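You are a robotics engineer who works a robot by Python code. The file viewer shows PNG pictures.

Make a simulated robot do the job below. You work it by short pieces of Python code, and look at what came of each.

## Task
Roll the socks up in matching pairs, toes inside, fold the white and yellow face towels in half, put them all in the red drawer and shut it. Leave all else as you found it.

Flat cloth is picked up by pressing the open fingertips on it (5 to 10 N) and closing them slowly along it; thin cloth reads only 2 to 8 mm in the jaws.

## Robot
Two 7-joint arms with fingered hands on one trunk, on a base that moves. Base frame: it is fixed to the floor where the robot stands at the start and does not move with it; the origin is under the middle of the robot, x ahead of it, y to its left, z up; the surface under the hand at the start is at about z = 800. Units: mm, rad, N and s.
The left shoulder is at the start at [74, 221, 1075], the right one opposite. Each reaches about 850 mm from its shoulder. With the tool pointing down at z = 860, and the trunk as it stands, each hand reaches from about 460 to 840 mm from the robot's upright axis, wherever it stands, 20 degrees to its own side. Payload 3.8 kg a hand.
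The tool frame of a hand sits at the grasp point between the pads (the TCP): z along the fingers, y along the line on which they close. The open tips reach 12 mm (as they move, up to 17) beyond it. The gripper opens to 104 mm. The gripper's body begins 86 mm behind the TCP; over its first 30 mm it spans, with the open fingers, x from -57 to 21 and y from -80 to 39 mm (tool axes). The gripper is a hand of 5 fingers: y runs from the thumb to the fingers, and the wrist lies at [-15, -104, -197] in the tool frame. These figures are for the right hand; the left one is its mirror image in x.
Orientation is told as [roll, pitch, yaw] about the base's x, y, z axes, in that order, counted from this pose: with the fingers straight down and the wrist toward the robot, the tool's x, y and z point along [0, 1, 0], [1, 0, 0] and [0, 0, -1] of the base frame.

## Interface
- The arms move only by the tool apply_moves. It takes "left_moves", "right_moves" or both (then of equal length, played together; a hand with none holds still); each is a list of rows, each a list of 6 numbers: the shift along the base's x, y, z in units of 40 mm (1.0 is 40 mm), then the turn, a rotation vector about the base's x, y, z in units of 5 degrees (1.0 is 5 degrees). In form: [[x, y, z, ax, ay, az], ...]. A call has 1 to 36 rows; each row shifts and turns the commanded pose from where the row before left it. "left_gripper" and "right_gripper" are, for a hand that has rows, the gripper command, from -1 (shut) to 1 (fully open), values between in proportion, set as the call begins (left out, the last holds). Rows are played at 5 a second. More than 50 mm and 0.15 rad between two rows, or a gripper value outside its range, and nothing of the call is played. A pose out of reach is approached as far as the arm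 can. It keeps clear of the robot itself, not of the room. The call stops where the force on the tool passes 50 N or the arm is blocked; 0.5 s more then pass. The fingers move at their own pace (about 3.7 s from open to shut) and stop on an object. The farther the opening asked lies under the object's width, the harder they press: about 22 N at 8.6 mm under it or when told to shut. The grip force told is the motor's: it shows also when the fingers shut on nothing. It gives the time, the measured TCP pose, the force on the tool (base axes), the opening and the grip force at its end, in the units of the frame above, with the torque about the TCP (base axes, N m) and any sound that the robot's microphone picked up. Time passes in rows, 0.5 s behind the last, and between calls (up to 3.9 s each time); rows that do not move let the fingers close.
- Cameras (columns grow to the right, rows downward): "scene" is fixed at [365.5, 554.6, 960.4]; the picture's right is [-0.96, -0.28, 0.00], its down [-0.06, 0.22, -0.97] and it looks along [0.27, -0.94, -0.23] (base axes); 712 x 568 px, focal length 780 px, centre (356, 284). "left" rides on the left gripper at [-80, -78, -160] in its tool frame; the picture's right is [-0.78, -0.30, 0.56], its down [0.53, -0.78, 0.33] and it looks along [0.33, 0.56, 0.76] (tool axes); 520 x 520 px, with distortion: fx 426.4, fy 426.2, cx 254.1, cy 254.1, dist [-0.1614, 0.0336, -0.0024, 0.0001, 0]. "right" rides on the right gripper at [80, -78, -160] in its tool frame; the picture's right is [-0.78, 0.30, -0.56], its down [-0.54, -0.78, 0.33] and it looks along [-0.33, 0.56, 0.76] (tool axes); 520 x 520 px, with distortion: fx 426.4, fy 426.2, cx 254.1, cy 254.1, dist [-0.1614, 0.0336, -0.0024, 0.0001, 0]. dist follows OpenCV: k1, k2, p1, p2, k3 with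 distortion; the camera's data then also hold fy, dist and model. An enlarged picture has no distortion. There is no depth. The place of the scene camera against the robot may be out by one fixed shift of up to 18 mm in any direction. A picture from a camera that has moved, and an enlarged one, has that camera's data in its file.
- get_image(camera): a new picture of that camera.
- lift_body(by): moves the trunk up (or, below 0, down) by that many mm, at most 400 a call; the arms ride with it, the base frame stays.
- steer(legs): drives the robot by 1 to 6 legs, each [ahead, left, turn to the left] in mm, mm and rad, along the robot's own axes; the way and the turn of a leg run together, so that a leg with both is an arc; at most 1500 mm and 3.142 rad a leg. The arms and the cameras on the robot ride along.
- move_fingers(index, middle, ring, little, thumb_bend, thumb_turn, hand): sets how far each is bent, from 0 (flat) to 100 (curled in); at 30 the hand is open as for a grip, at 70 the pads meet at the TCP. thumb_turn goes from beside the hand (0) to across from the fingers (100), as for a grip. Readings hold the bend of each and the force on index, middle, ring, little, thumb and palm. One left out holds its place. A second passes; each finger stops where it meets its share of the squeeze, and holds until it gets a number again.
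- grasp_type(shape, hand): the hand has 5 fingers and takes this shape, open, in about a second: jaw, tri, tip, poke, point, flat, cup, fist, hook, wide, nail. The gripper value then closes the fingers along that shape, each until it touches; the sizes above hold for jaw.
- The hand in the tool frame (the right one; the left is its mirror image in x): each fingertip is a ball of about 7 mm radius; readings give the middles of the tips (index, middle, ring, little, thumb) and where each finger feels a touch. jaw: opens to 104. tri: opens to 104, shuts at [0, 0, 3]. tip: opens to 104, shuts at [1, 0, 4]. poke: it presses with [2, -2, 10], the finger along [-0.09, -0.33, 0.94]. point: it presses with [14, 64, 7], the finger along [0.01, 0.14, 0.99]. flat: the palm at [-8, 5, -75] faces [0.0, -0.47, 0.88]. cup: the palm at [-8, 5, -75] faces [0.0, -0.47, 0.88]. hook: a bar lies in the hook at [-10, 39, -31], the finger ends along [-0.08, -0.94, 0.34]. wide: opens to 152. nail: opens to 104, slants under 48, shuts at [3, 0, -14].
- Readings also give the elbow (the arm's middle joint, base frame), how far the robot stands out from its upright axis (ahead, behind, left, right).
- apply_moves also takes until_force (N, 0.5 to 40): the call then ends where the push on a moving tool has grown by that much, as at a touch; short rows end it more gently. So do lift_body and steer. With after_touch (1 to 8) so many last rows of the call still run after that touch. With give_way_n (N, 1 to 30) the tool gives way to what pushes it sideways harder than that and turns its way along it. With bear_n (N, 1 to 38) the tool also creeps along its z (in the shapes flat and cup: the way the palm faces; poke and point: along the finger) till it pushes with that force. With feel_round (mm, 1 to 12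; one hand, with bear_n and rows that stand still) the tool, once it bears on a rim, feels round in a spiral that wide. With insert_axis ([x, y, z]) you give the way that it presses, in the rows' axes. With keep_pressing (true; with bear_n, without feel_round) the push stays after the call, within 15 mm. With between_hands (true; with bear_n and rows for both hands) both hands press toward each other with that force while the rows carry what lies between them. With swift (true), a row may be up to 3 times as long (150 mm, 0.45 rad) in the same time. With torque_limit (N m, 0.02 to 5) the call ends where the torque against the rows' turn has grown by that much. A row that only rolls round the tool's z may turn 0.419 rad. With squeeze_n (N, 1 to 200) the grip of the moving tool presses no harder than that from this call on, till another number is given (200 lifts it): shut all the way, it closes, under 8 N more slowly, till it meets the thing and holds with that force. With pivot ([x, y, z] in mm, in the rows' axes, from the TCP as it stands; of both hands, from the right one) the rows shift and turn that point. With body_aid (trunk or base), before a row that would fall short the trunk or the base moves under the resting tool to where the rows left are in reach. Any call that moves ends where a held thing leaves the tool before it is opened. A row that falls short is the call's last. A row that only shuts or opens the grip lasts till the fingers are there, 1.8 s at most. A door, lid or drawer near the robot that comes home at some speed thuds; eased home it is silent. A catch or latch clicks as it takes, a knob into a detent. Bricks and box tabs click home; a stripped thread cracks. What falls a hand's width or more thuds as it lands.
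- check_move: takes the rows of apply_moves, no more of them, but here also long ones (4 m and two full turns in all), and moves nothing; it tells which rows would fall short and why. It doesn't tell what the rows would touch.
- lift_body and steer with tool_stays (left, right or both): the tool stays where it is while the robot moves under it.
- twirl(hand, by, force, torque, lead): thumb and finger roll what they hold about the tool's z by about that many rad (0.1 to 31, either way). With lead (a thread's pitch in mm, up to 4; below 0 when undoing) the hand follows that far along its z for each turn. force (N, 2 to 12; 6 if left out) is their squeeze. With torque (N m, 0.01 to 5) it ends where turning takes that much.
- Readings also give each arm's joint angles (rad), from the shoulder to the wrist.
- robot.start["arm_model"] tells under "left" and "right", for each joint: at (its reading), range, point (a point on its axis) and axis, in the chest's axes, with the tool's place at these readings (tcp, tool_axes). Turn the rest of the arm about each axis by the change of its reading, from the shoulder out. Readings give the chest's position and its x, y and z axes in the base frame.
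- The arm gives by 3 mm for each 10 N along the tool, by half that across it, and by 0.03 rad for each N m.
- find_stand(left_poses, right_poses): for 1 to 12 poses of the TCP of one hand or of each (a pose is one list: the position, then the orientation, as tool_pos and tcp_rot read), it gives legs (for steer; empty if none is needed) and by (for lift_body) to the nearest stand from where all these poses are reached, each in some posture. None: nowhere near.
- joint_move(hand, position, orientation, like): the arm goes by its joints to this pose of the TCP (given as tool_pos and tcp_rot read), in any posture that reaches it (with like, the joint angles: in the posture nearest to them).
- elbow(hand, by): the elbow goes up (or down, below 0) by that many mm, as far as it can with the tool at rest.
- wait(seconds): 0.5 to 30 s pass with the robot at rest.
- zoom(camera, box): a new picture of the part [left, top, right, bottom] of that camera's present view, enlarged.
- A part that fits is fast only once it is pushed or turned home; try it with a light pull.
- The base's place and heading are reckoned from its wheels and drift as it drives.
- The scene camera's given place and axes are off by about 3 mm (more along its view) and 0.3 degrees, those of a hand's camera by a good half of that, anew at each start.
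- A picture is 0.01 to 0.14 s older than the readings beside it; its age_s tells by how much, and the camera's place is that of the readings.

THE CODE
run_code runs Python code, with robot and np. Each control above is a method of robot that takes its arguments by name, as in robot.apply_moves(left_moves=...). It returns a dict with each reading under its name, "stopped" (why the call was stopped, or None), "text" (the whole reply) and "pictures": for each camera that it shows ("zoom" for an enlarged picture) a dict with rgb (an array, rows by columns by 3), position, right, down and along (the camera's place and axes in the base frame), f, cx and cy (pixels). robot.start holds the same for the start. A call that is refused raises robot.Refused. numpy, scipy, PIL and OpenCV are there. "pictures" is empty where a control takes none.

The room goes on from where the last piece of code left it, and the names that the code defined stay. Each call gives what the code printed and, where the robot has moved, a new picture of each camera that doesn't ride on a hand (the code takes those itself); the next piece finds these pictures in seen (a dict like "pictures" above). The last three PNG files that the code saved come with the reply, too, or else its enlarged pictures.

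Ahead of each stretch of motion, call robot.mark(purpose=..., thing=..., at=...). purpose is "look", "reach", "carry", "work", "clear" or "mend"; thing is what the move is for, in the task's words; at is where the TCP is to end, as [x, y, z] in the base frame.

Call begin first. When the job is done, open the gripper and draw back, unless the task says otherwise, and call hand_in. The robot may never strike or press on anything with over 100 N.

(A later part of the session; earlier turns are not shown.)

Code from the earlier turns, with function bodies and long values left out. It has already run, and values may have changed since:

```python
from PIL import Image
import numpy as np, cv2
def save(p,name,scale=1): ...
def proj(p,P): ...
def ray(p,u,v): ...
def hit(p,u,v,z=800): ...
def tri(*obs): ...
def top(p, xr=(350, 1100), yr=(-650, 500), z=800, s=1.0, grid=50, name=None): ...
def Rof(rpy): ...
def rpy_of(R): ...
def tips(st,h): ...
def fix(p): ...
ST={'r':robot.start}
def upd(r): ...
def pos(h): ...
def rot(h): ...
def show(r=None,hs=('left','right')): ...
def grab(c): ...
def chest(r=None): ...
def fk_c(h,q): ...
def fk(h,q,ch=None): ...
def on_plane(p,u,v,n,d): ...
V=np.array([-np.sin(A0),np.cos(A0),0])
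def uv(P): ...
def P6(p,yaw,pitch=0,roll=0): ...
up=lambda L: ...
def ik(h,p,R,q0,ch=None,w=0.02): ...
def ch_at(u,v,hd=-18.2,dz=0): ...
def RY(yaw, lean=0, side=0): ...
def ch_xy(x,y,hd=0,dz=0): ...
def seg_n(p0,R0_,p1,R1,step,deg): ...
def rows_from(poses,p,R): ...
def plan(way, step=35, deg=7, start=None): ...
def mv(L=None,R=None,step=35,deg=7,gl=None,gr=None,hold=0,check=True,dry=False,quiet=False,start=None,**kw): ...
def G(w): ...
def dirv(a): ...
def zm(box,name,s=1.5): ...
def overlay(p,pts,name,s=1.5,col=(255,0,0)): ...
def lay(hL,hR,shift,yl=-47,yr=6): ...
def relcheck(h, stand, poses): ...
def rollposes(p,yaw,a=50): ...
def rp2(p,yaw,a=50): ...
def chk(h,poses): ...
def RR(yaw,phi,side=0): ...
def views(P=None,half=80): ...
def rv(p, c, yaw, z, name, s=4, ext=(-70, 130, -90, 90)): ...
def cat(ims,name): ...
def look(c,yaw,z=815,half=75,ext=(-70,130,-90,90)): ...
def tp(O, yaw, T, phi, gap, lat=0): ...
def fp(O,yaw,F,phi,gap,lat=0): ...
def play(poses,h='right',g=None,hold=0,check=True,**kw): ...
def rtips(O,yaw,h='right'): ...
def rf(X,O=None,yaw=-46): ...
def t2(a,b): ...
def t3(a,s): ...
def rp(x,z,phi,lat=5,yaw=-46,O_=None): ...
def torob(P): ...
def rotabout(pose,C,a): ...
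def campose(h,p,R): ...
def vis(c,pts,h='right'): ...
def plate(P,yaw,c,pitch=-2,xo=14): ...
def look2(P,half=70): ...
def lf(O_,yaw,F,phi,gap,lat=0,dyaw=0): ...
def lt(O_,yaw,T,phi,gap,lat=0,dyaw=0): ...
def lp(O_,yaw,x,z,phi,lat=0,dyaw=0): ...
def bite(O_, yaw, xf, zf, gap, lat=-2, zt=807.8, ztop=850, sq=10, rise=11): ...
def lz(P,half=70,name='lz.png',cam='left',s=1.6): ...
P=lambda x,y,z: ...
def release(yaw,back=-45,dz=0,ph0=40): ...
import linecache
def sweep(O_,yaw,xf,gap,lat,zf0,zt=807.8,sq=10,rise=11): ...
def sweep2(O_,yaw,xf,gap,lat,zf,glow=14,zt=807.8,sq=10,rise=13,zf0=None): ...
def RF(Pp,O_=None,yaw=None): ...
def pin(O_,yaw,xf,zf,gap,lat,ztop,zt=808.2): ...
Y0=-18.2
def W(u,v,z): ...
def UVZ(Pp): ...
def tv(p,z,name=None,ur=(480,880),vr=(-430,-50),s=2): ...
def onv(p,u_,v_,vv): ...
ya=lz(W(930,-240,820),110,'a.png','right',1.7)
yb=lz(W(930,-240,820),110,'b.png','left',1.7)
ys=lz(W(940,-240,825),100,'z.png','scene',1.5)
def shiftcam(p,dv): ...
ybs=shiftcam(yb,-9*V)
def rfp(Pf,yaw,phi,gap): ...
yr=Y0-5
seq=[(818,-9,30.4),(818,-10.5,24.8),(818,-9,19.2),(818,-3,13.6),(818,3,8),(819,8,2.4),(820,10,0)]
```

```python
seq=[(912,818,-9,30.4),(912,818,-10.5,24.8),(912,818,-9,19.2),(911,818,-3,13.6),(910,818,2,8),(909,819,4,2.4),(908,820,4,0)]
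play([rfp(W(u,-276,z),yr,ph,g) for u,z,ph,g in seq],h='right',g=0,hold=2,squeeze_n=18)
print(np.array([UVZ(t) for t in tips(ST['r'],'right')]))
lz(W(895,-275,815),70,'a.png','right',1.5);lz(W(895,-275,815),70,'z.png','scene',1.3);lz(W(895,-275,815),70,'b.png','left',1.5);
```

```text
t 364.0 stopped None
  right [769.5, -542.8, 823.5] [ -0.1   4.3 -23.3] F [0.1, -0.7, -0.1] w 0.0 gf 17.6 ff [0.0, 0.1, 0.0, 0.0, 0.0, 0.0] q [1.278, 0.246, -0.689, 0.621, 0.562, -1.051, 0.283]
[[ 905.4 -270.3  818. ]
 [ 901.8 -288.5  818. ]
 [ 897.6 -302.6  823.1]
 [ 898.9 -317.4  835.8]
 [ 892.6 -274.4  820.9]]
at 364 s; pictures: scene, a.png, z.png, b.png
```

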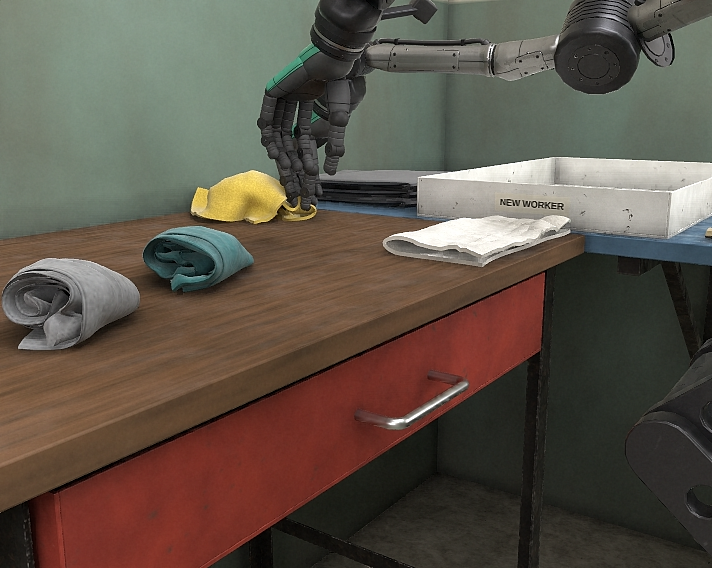

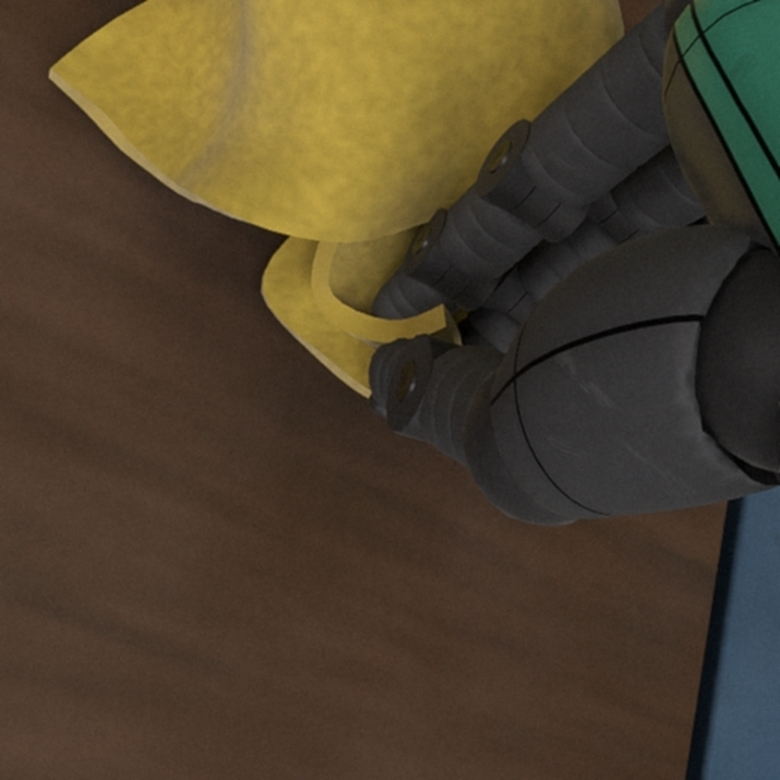

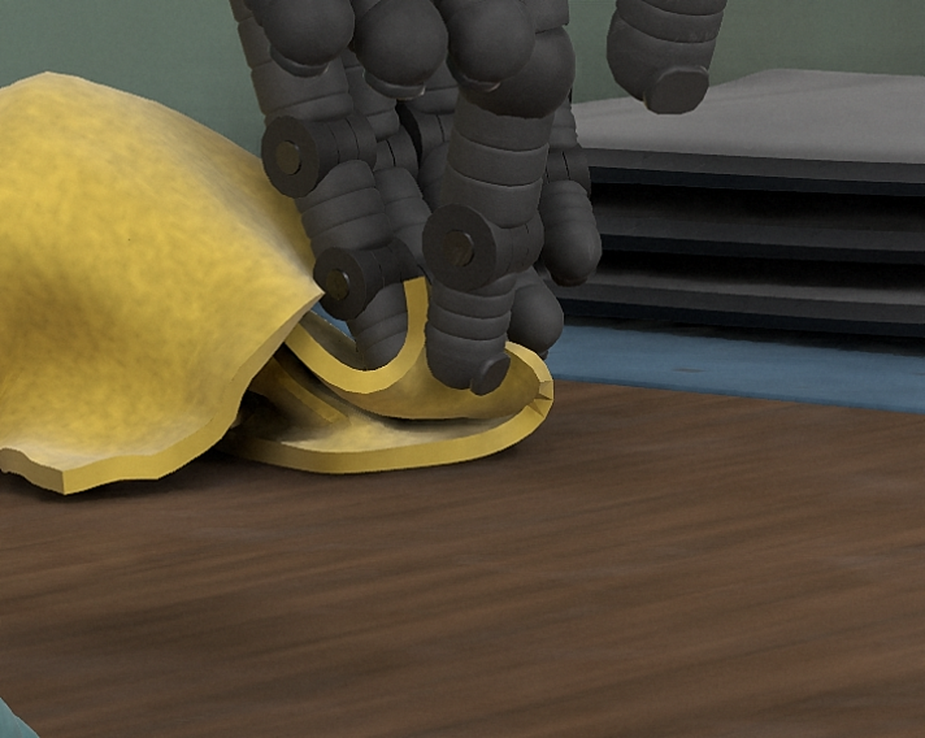

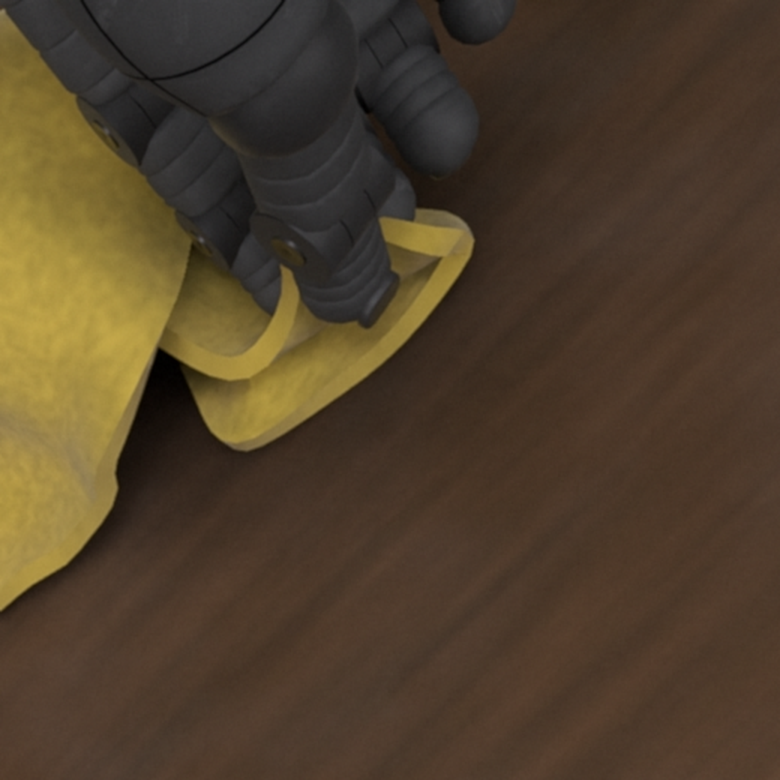

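```python
robot.mark(purpose='work',thing='yellow towel',at=list(W(725,-335,850)))
mv(R=[(W(875,-283,832),RY(yr,0)),(W(800,-312,845),RY(Y0+3,-3)),(W(725,-335,850),RY(Y0+10,-3))],step=[9,15,15],hold=1)
pl=grab('left');pr=grab('right');cat([Image.fromarray(pl['rgb']).resize((780,780)),Image.fromarray(pr['rgb']).resize((780,780))],'l.png');zs=lz(W(830,-250,825),150,'z.png','scene',1.4)
cat([tv(pl,808,ur=(660,1100),s=1.8),tv(pr,808,ur=(660,1100),s=1.8)],'t.png')
```

```text
t 367.9 stopped None
  right [583.2, -543.9, 850.1] [-0.1 -3.1 -8.2] F [0.2, -0.6, -0.3] w 0.0 gf 18.1 ff [0.0, 0.1, 0.0, 0.1, 0.0, 0.0] q [0.616, 0.993, -0.496, 1.824, 0.859, -1.068, 0.346]
at 368 s; pictures: scene, l.png, z.png, t.png
```

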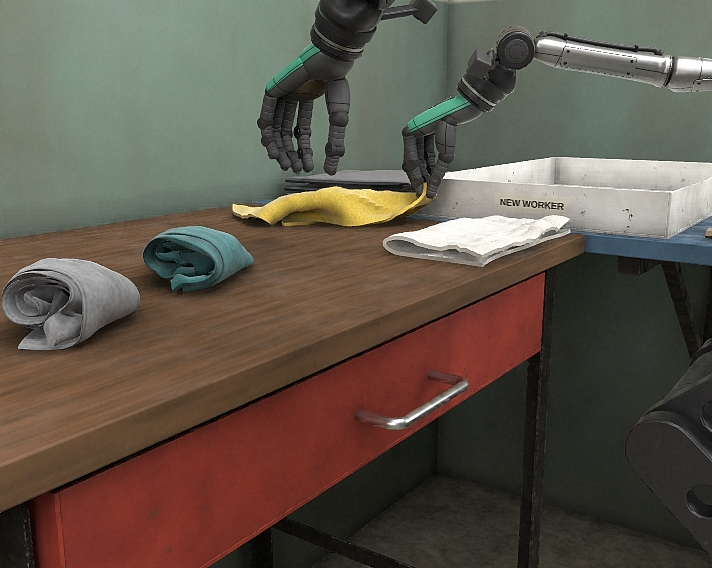

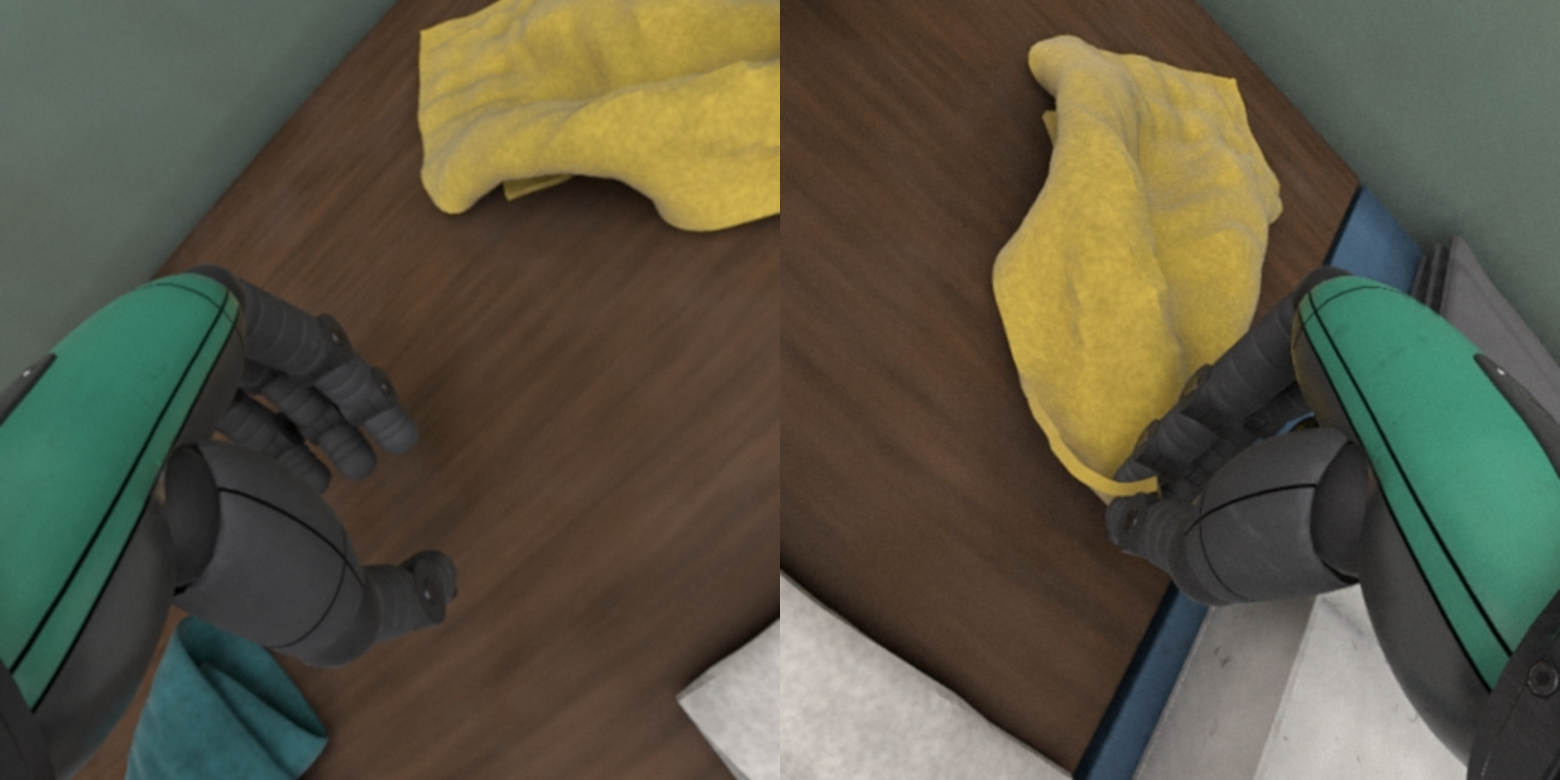

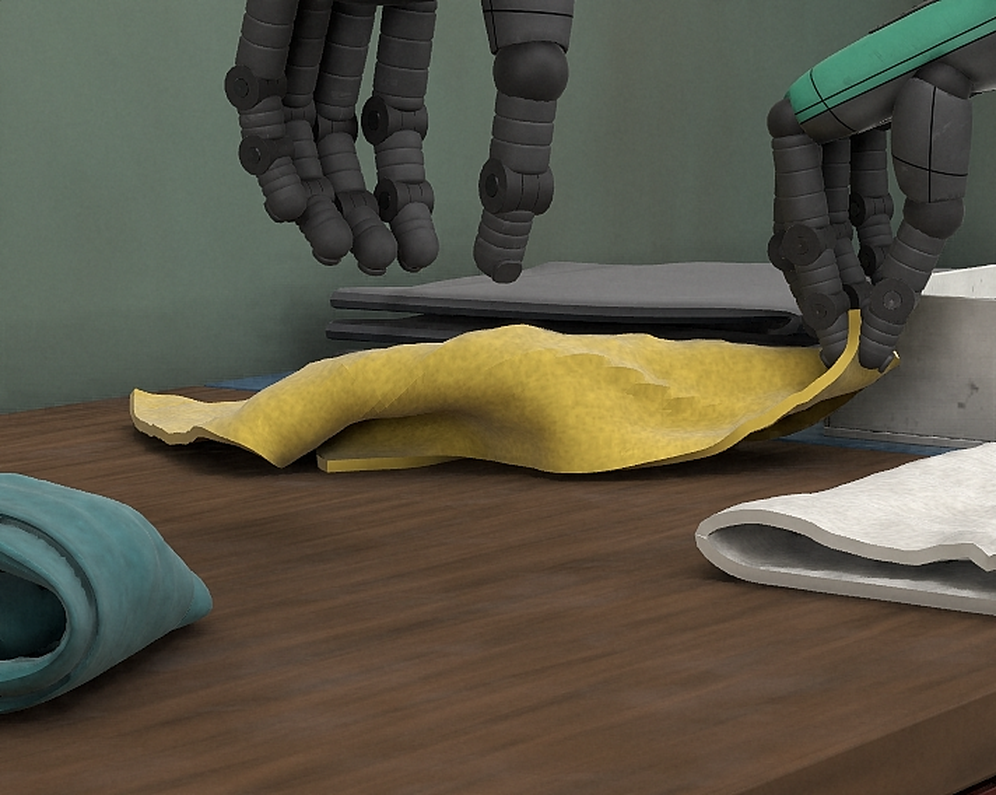

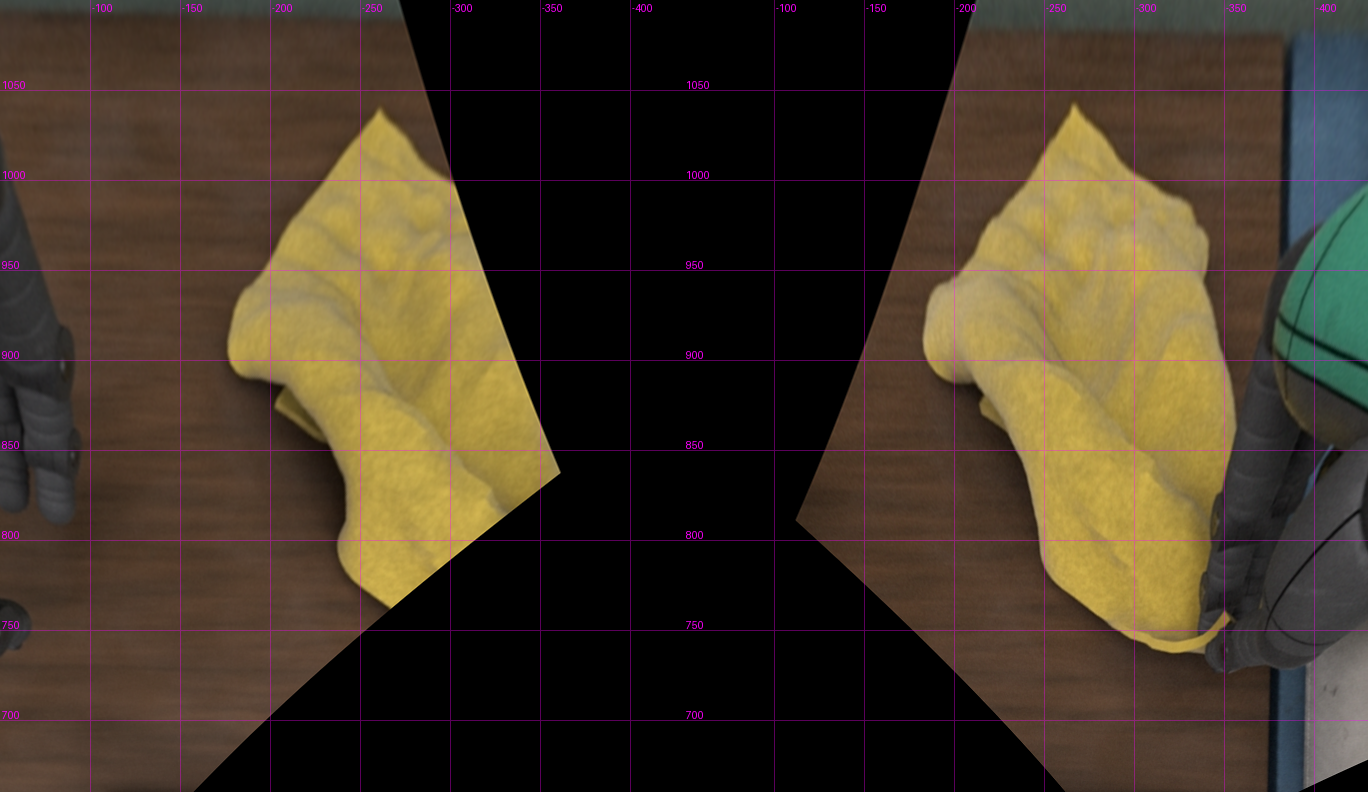

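```python
robot.mark(purpose='work',thing='yellow towel',at=list(W(765,-280,1110)))
L=[(W(735,-75,905),RY(Y0-10,0,-15)),(W(735,-60,900),RY(Y0-5,0,-30)),(W(735,-60,895),RY(Y0-3,0,-40))]
Rr=[(W(750,-320,930),RY(Y0+8,-8)),(W(770,-295,1030),RY(Y0+5,-20)),(W(765,-280,1110),RY(Y0+3,-30))]
mv(L=L,R=Rr,step=20,dry=True)
print(chk('left',[(W(760,-190,870),RY(Y0,0,-45))]))
print(chk('left',[(W(790,-210,870),RY(Y0,-10,-45))]))
```

```text
16 rows every row is in reach
every row is in reach
every row is in reach
at 368 s; pictures: scene
```

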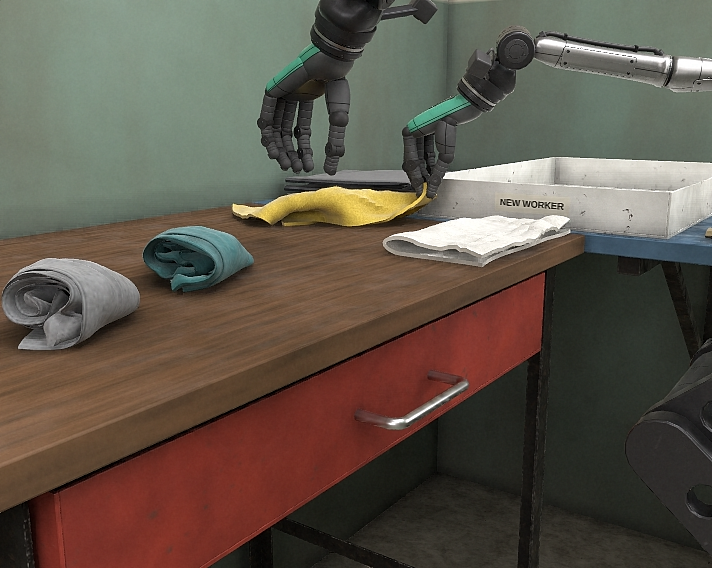

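```python
mv(L=L,R=Rr,step=20,gl=G(44),hold=2)
print(ST['r']['left_elbow'],ST['r']['right_elbow'])
pl=grab('left');pr=grab('right');cat([Image.fromarray(pl['rgb']).resize((780,780)),Image.fromarray(pr['rgb']).resize((780,780))],'l.png');zs=lz(W(780,-250,930),190,'z.png','scene',1.5)
```

```text
t 372.0 stopped None
  left [679.6, -286.2, 894.9] [-39.9  -0.4 -21.5] F [0.4, -0.1, -0.4] w 42.4 gf 0.1 ff [0.1, 0.0, 0.0, 0.0, 0.0, 0.0] q [1.403, 0.71, -1.489, 1.738, 0.935, -0.625, 1.424]
  right [640.6, -505.3, 1110.9] [  0.3 -29.9 -15.3] F [0.4, -0.3, -0.7] w 0.0 gf 18.0 ff [0.0, 0.0, 0.0, 0.0, 0.0, 0.1] q [1.004, 0.881, -0.433, 2.028, 0.639, -1.278, 0.611]
[532.8, 192.9, 1071.0] [209.0, -570.9, 1035.1]
at 373 s; pictures: scene, l.png, z.png
```

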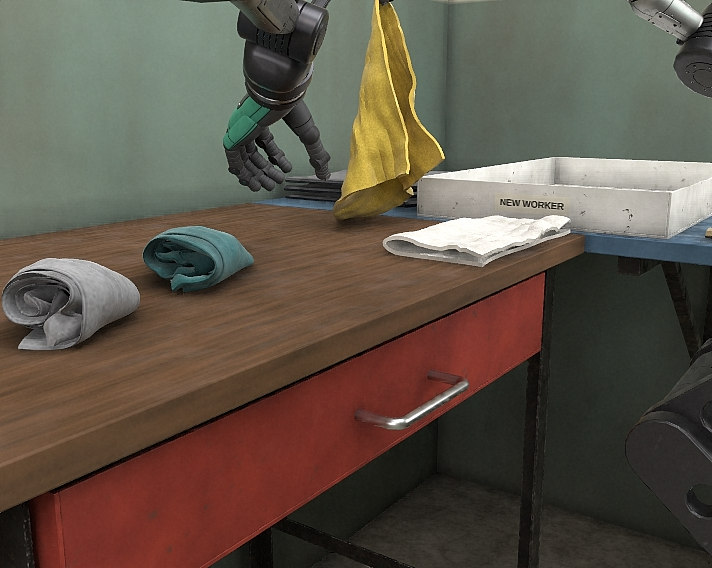

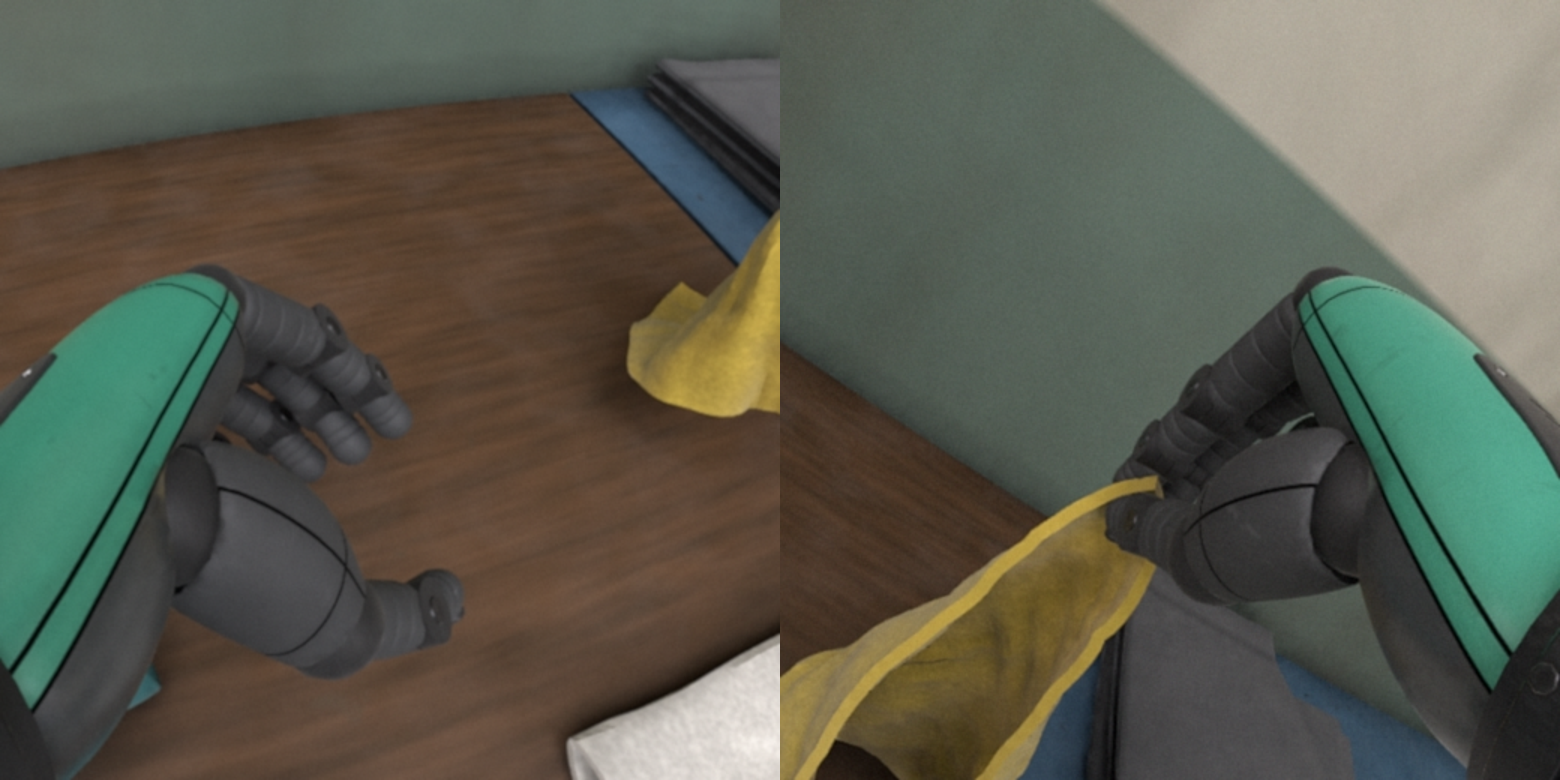

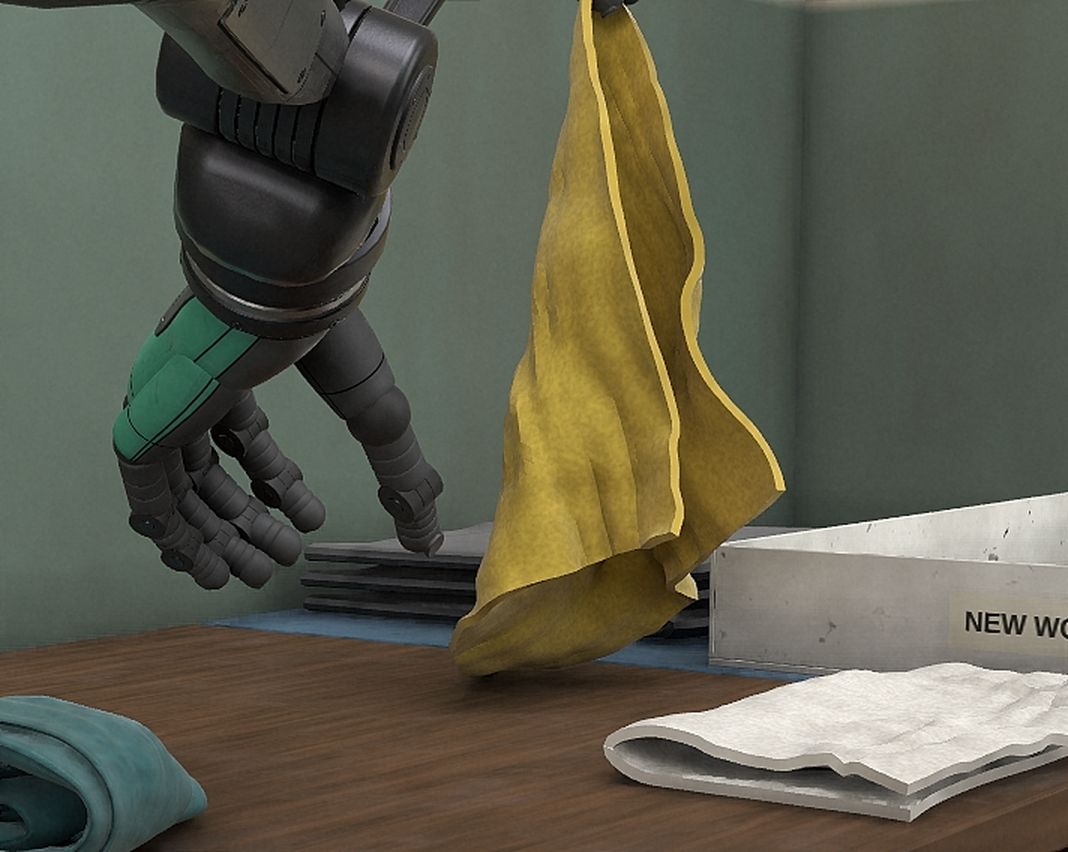

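```python
def ray(p,u_,v_):
    c=np.array(p['position']);a_=hit(p,u_,v_,c[2]-100);d=a_-c
    d=d/np.linalg.norm(d)
    if d@np.array(p['along'])<0: d=-d
    return c,d
def curve_match(p1,pt,p2,poly,tr=(700,1300)):
    c,d=ray(p1,*pt);ts=np.linspace(*tr,1201);Pts=c+ts[:,None]*d;u_=np.nan_to_num(proj(p2,Pts),nan=-1e4)
    poly=np.array(poly,float);dense=np.concatenate([np.linspace(poly[i],poly[i+1],40) for i in range(len(poly)-1)])
    dd=np.linalg.norm(u_[:,None]-dense[None],axis=2).min(1);i=dd.argmin();return Pts[i],dd[i]
polyR=(np.array([(1150,485),(1100,497),(1050,528),(1000,570),(940,618),(880,672),(840,715),(805,778)])-[780,0])/1.5
for pt in [(590,40),(600,120),(620,240),(650,330),(678,420),(677,500),(680,535)]:
    Pp,e=curve_match(zs,(pt[0]/1.5,pt[1]/1.5),pr,polyR);print(pt,UVZ(Pp),round(e,1))
polyL=np.array([(628,365),(650,392),(690,410),(730,417),(750,410),(779,412)])/1.5
for pt in [(470,612),(500,595),(540,580),(600,562),(640,548),(680,535)]:
    Pp,e=curve_match(zs,(pt[0]/1.5,pt[1]/1.5),pl,polyL);print('low',pt,UVZ(Pp),round(e,1))
save(pl,'a.png',1.6);save(pr,'b.png',1.6)
```

```text
Traceback (most recent call last):
  File "code130", line 2, in ray
    c=np.array(p['position']);a_=hit(p,u_,v_,c[2]-100);d=a_-c
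                                 ~~~^^^^^^^^^^^^^^^^^^
  File "code2", line 23, in hit
    d=ray(p,u,v);o=np.asarray(p['position']);return o+d*(z-o[2])/d[2]
  File "code130", line 2, in ray
    c=np.array(p['position']);a_=hit(p,u_,v_,c[2]-100);d=a_-c
                                 ~~~^^^^^^^^^^^^^^^^^^
  File "code2", line 23, in hit
    d=ray(p,u,v);o=np.asarray(p['position']);return o+d*(z-o[2])/d[2]
RecursionError: maximum recursion depth exceeded
at 373 s; pictures: none, as the robot has not moved
```

```python
src=''.join(linecache.cache['code2'][2]);i=src.index('def ray');j=src.index('def ',i+4);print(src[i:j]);exec(src[i:j])
def curve_match(p1,pt,p2,poly,tr=(700,1300)):
    c=np.array(p1['position']);d=ray(p1,*pt);d=d/np.linalg.norm(d);ts=np.linspace(*tr,1201);Pts=c+ts[:,None]*d;u_=np.nan_to_num(proj(p2,Pts),nan=-1e4)
    poly=np.array(poly,float);dense=np.concatenate([np.linspace(poly[i],poly[i+1],40) for i in range(len(poly)-1)])
    dd=np.linalg.norm(u_[:,None]-dense[None],axis=2).min(1);i=dd.argmin();return Pts[i],dd[i]
for pt in [(590,40),(600,120),(620,240),(650,330),(678,420),(677,500),(680,535)]:
    Pp,e=curve_match(zs,(pt[0]/1.5,pt[1]/1.5),pr,polyR);print(pt,UVZ(Pp),round(e,1))
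polyL=np.array([(628,365),(650,392),(690,410),(730,417),(750,410),(779,412)])/1.5
for pt in [(470,612),(500,595),(540,580),(600,562),(640,548),(680,535)]:
    Pp,e=curve_match(zs,(pt[0]/1.5,pt[1]/1.5),pl,polyL);print('low',pt,UVZ(Pp),round(e,1))
save(pl,'a.png',1.6);save(pr,'b.png',1.6)
```

```text
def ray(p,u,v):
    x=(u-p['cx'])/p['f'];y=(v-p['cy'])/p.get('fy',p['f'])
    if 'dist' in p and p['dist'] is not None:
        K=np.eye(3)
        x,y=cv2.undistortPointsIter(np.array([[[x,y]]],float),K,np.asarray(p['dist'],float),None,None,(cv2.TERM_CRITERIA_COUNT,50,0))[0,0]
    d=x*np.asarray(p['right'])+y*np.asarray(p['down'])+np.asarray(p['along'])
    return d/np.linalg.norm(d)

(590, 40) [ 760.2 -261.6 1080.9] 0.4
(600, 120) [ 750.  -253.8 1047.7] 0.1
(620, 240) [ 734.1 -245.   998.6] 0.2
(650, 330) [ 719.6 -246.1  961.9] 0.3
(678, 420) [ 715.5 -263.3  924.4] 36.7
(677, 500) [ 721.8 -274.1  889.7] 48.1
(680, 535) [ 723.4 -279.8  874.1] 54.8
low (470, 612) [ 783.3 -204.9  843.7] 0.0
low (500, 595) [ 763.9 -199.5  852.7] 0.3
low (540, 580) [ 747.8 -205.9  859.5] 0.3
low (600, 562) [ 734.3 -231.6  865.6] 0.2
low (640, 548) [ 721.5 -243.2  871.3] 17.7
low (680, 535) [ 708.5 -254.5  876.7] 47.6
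at 373 s; pictures: a.png, b.png
```

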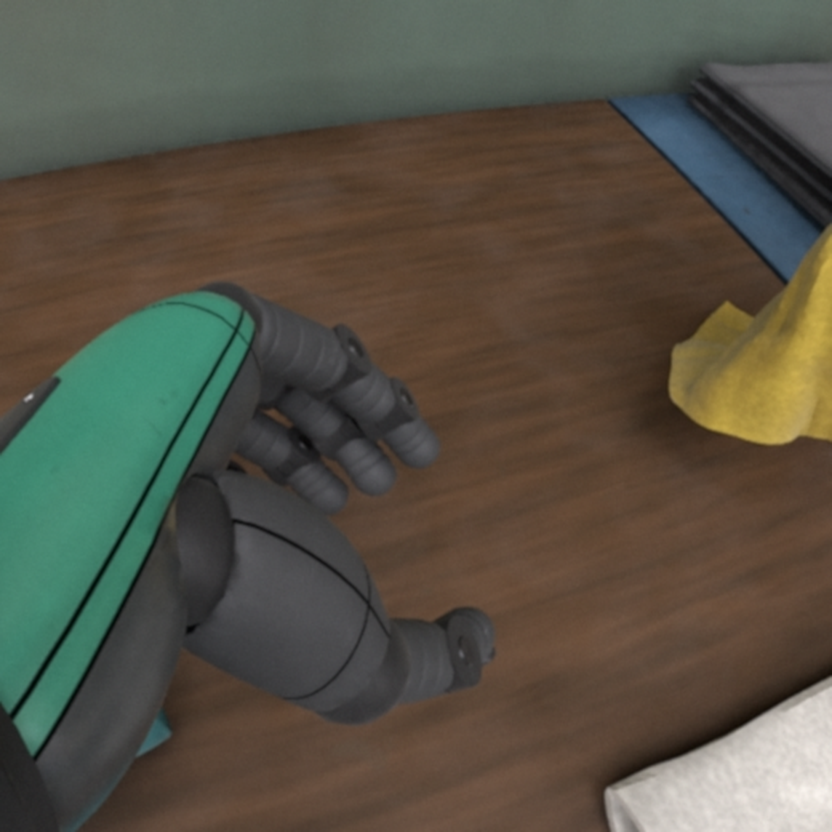

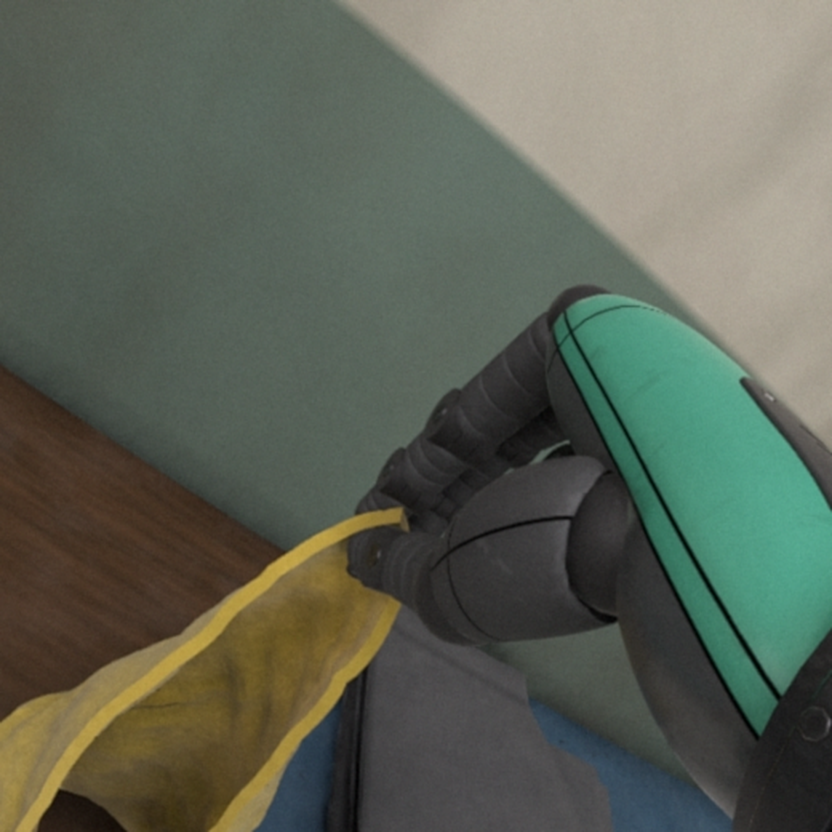

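```python
for dy in (-45,-60,-80,-100):
    print('R',dy,chk('right',[(W(750,-240,1135),RY(Y0+dy,-20))])[:150])
for psi in (20,35,50,65):
    for sd in (-45,-60):
        for ln in (0,20):
            print('L',psi,sd,ln,chk('left',[(W(750,-170,905),RY(Y0+psi,ln,sd))])[:110])
```

```text
R -45 every row is in reach
R -60 every row is in reach
R -80 every row is in reach
R -100 every row is in reach
L 20 -45 0 every row is in reach
L 20 -45 20 every row is in reach
L 20 -60 0 every row is in reach
L 20 -60 20 every row is in reach
L 35 -45 0 every row is in reach
L 35 -45 20 every row is in reach
L 35 -60 0 every row is in reach
L 35 -60 20 every row is in reach
L 50 -45 0 every row is in reach
L 50 -45 20 every row is in reach
L 50 -60 0 every row is in reach
L 50 -60 20 every row is in reach
L 65 -45 0 every row is in reach
L 65 -45 20 every row is in reach
L 65 -60 0 every row is in reach
L 65 -60 20 every row is in reach
at 375 s; pictures: scene
```

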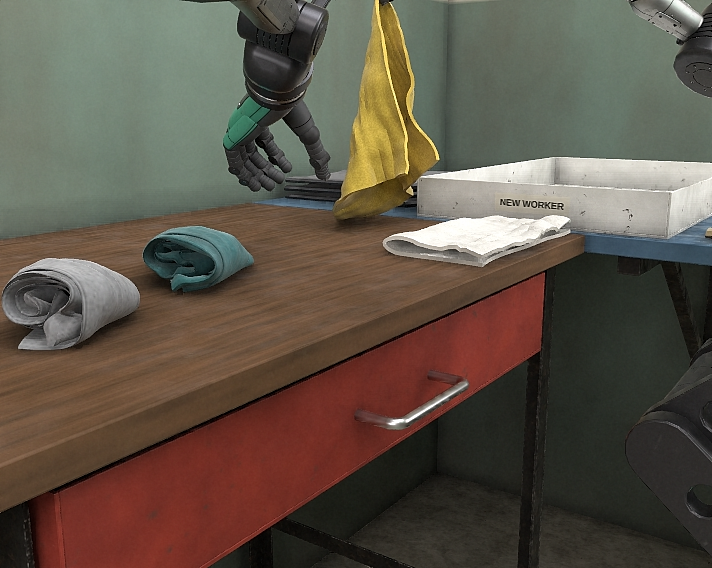

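```python
robot.mark(purpose='reach',thing='yellow towel',at=list(W(680,-125,925)))
L=[(W(710,-75,910),RY(Y0+15,0,-45)),(W(680,-120,930),RY(Y0+45,0,-50))]
Rr=[(W(750,-275,1135),RY(Y0-25,-25)),(W(730,-258,1138),RY(Y0-77,-18))]
mv(L=L,R=Rr,step=15,deg=5,gl=G(56),hold=4)
print(ST['r']['left_elbow'],ST['r']['right_elbow'])
pl=grab('left');pr=grab('right');save(pl,'a.png',1.6);save(pr,'b.png',1.6);zs=lz(W(740,-220,930),170,'z.png','scene',1.5)
```

```text
t 379.4 stopped None
  left [607.0, -325.8, 929.8] [-50.3  -0.1  27. ] F [0.1, -0.4, -0.4] w 55.1 gf 0.0 ff [0.0, 0.1, 0.1, 0.0, 0.0, 0.1] q [1.155, 0.312, -1.386, 1.969, 0.031, -1.656, 2.505]
  right [613.6, -474.3, 1137.9] [ -0.2 -18.1 -95.2] F [0.3, -0.7, -0.9] w 0.0 gf 17.5 ff [0.0, 0.0, 0.1, 0.1, 0.0, 0.0] q [2.363, 0.353, -2.058, 1.389, 1.377, -2.016, 2.03]
[515.0, 88.2, 996.0] [318.9, -458.9, 1303.0]
at 381 s; pictures: scene, a.png, b.png, z.png
```

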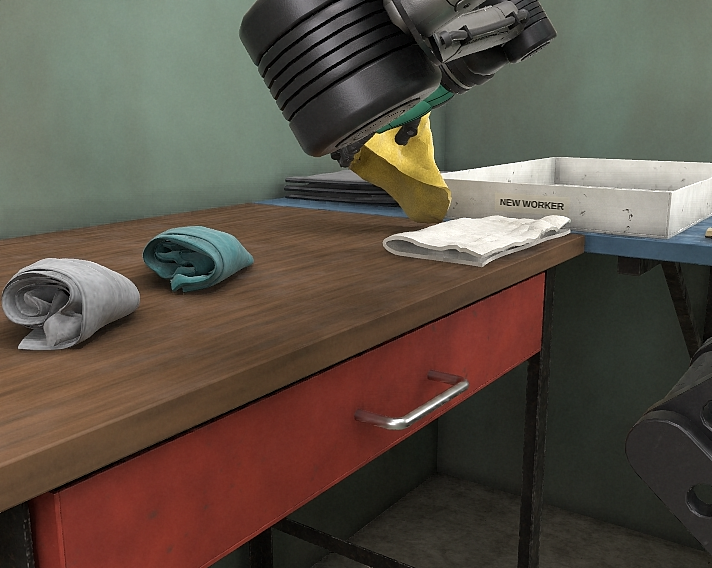

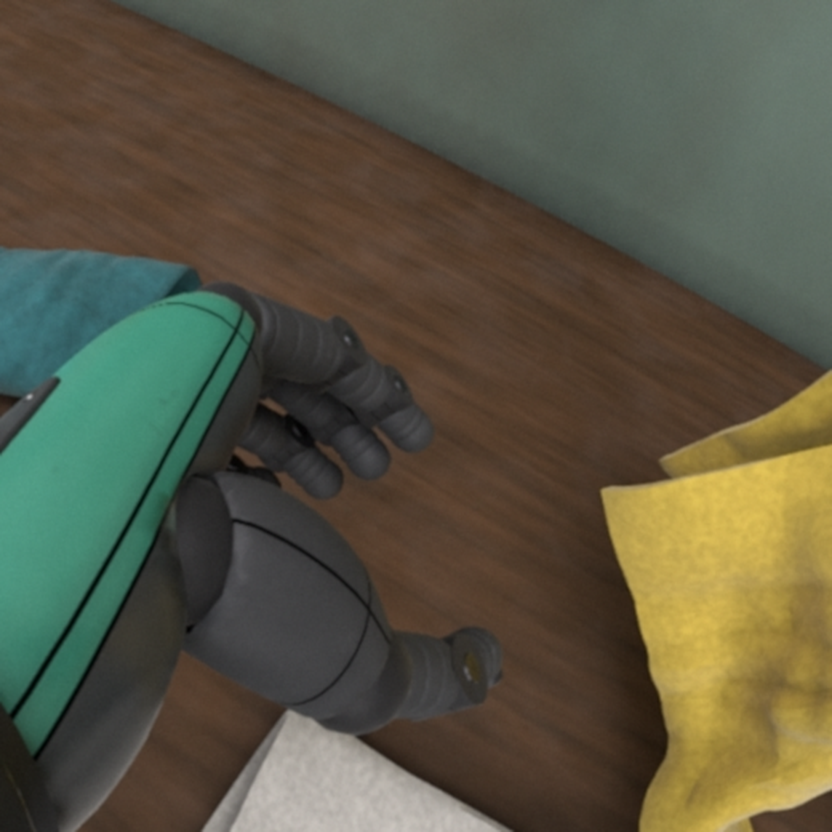

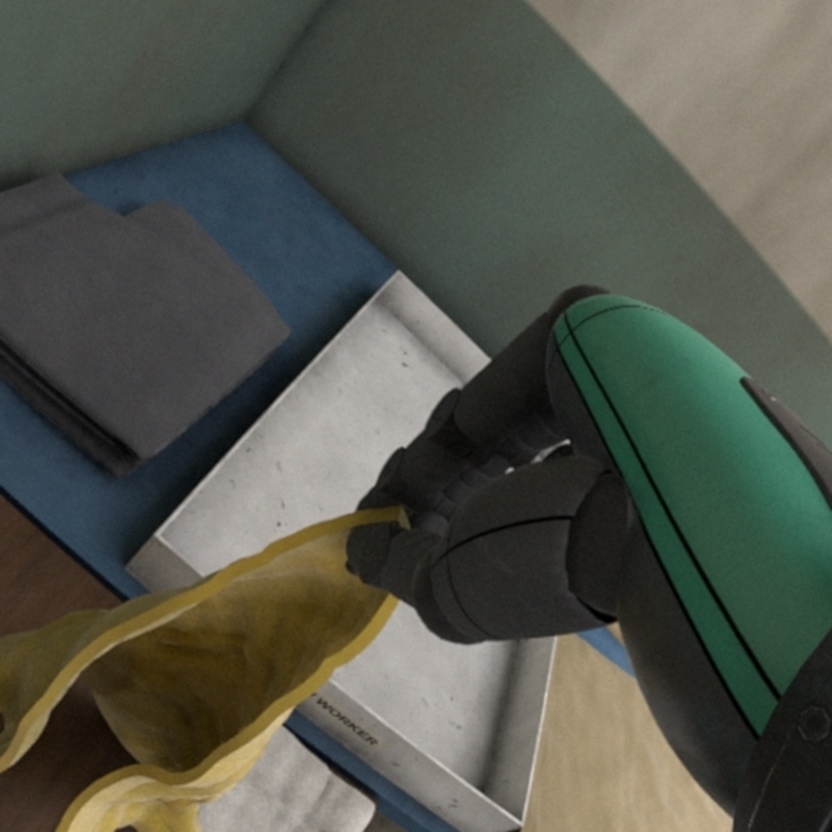

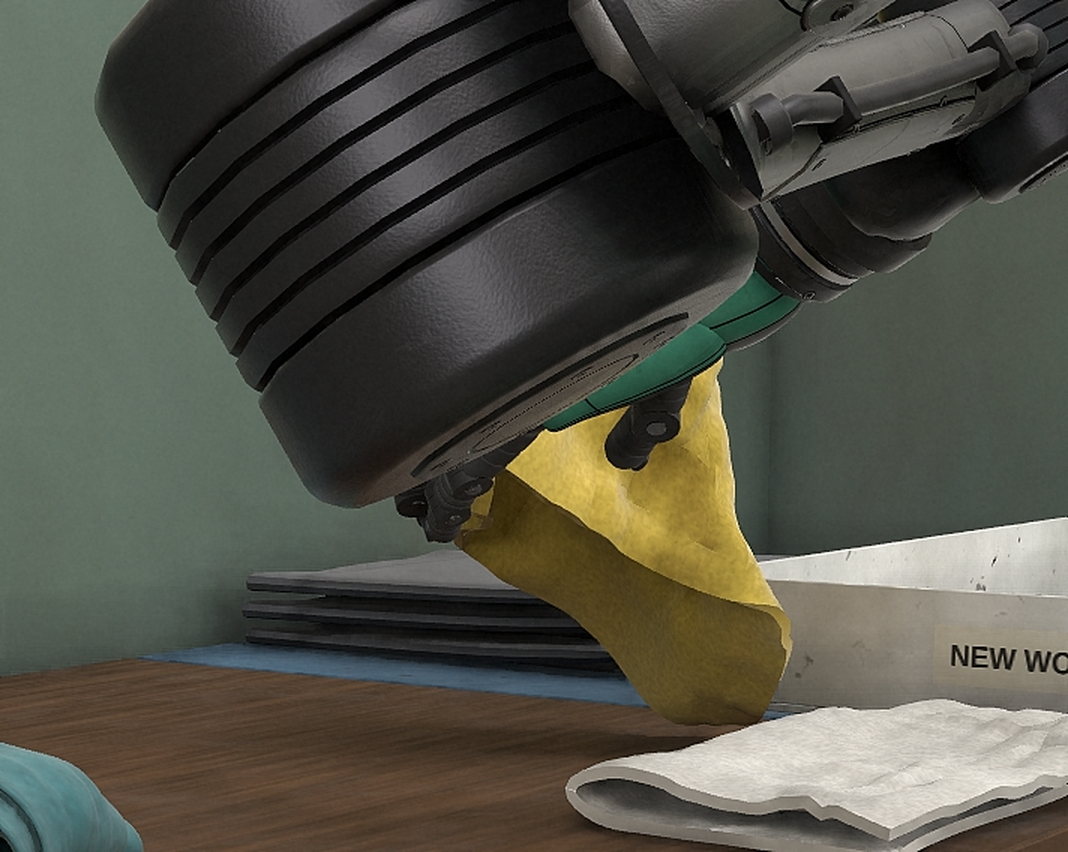

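```python
o=tri((pl,602/1.6,490/1.6),(zs,505/1.5,468/1.5));print('N',UVZ(o[0]),o[1]);Npt=o[0]
o=tri((pl,660/1.6,462/1.6),(zs,455/1.5,540/1.5));print('Q?',UVZ(o[0]),o[1])
polyL=np.array([(602,490),(612,540),(630,600),(648,665),(667,725),(660,765),(640,815)])/1.6
for pt in [(520,478),(570,512),(620,552),(700,590),(760,604)]:
    Pp,e=curve_match(zs,(pt[0]/1.5,pt[1]/1.5),pl,polyL);print('low',pt,UVZ(Pp),round(e,1))
polyU=np.array([(602,490),(680,478),(760,460),(830,445)])/1.6
for pt in [(520,452),(540,432)]:
    Pp,e=curve_match(zs,(pt[0]/1.5,pt[1]/1.5),pl,polyU);print('up',pt,UVZ(Pp),round(e,1))
print(np.linalg.norm(Npt-pos('right')),UVZ(pl['position']))
for nm,pt in (('N',(602,490)),('Q',(660,462))):
    d=ray(pl,pt[0]/1.6,pt[1]/1.6);print(nm,[(tuple(UVZ(np.array(pl['position'])+d*t).round(0)),int(np.linalg.norm(np.array(pl['position'])+d*t-pos('right')))) for t in (230,260,290,320,350)])
lz(Npt,80,'z.png','scene',1.3);lz(Npt,90,'a.png','left',1.5);
```

```text
N [ 726.6 -167.6  921.8] [7.531028315054536, 7.531028315054833]
Q? [ 773.  -193.6  895.5] [13.71200792524854, 13.712007925248246]
low (520, 478) [ 720.8 -180.3  913.5] 0.5
low (570, 512) [ 709.8 -198.3  900.2] 0.5
low (620, 552) [ 699.8 -218.9  884.1] 0.1
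low (700, 590) [ 671.8 -232.5  869.9] 0.4
low (760, 604) [ 649.5 -240.1  865.2] 31.7
up (520, 452) [ 714.3 -170.3  923.7] 32.2
up (540, 432) [ 704.7 -169.1  931.2] 38.2
234.61812726734453 [ 573.9 -124.6 1093.2]
N [((np.float64(730.0), np.float64(-164.0), np.float64(928.0)), 230), ((np.float64(750.0), np.float64(-169.0), np.float64(907.0)), 248), ((np.float64(770.0), np.float64(-174.0), np.float64(886.0)), 269), ((np.float64(790.0), np.float64(-179.0), np.float64(864.0)), 291), ((np.float64(811.0), np.float64(-184.0), np.float64(843.0)), 314)]
Q [((np.float64(740.0), np.float64(-175.0), np.float64(942.0)), 212), ((np.float64(762.0), np.float64(-182.0), np.float64(923.0)), 230), ((np.float64(783.0), np.float64(-188.0), np.float64(903.0)), 250), ((np.float64(805.0), np.float64(-195.0), np.float64(883.0)), 272), ((np.float64(827.0), np.float64(-201.0), np.float64(864.0)), 296)]
at 381 s; pictures: z.png, a.png
```

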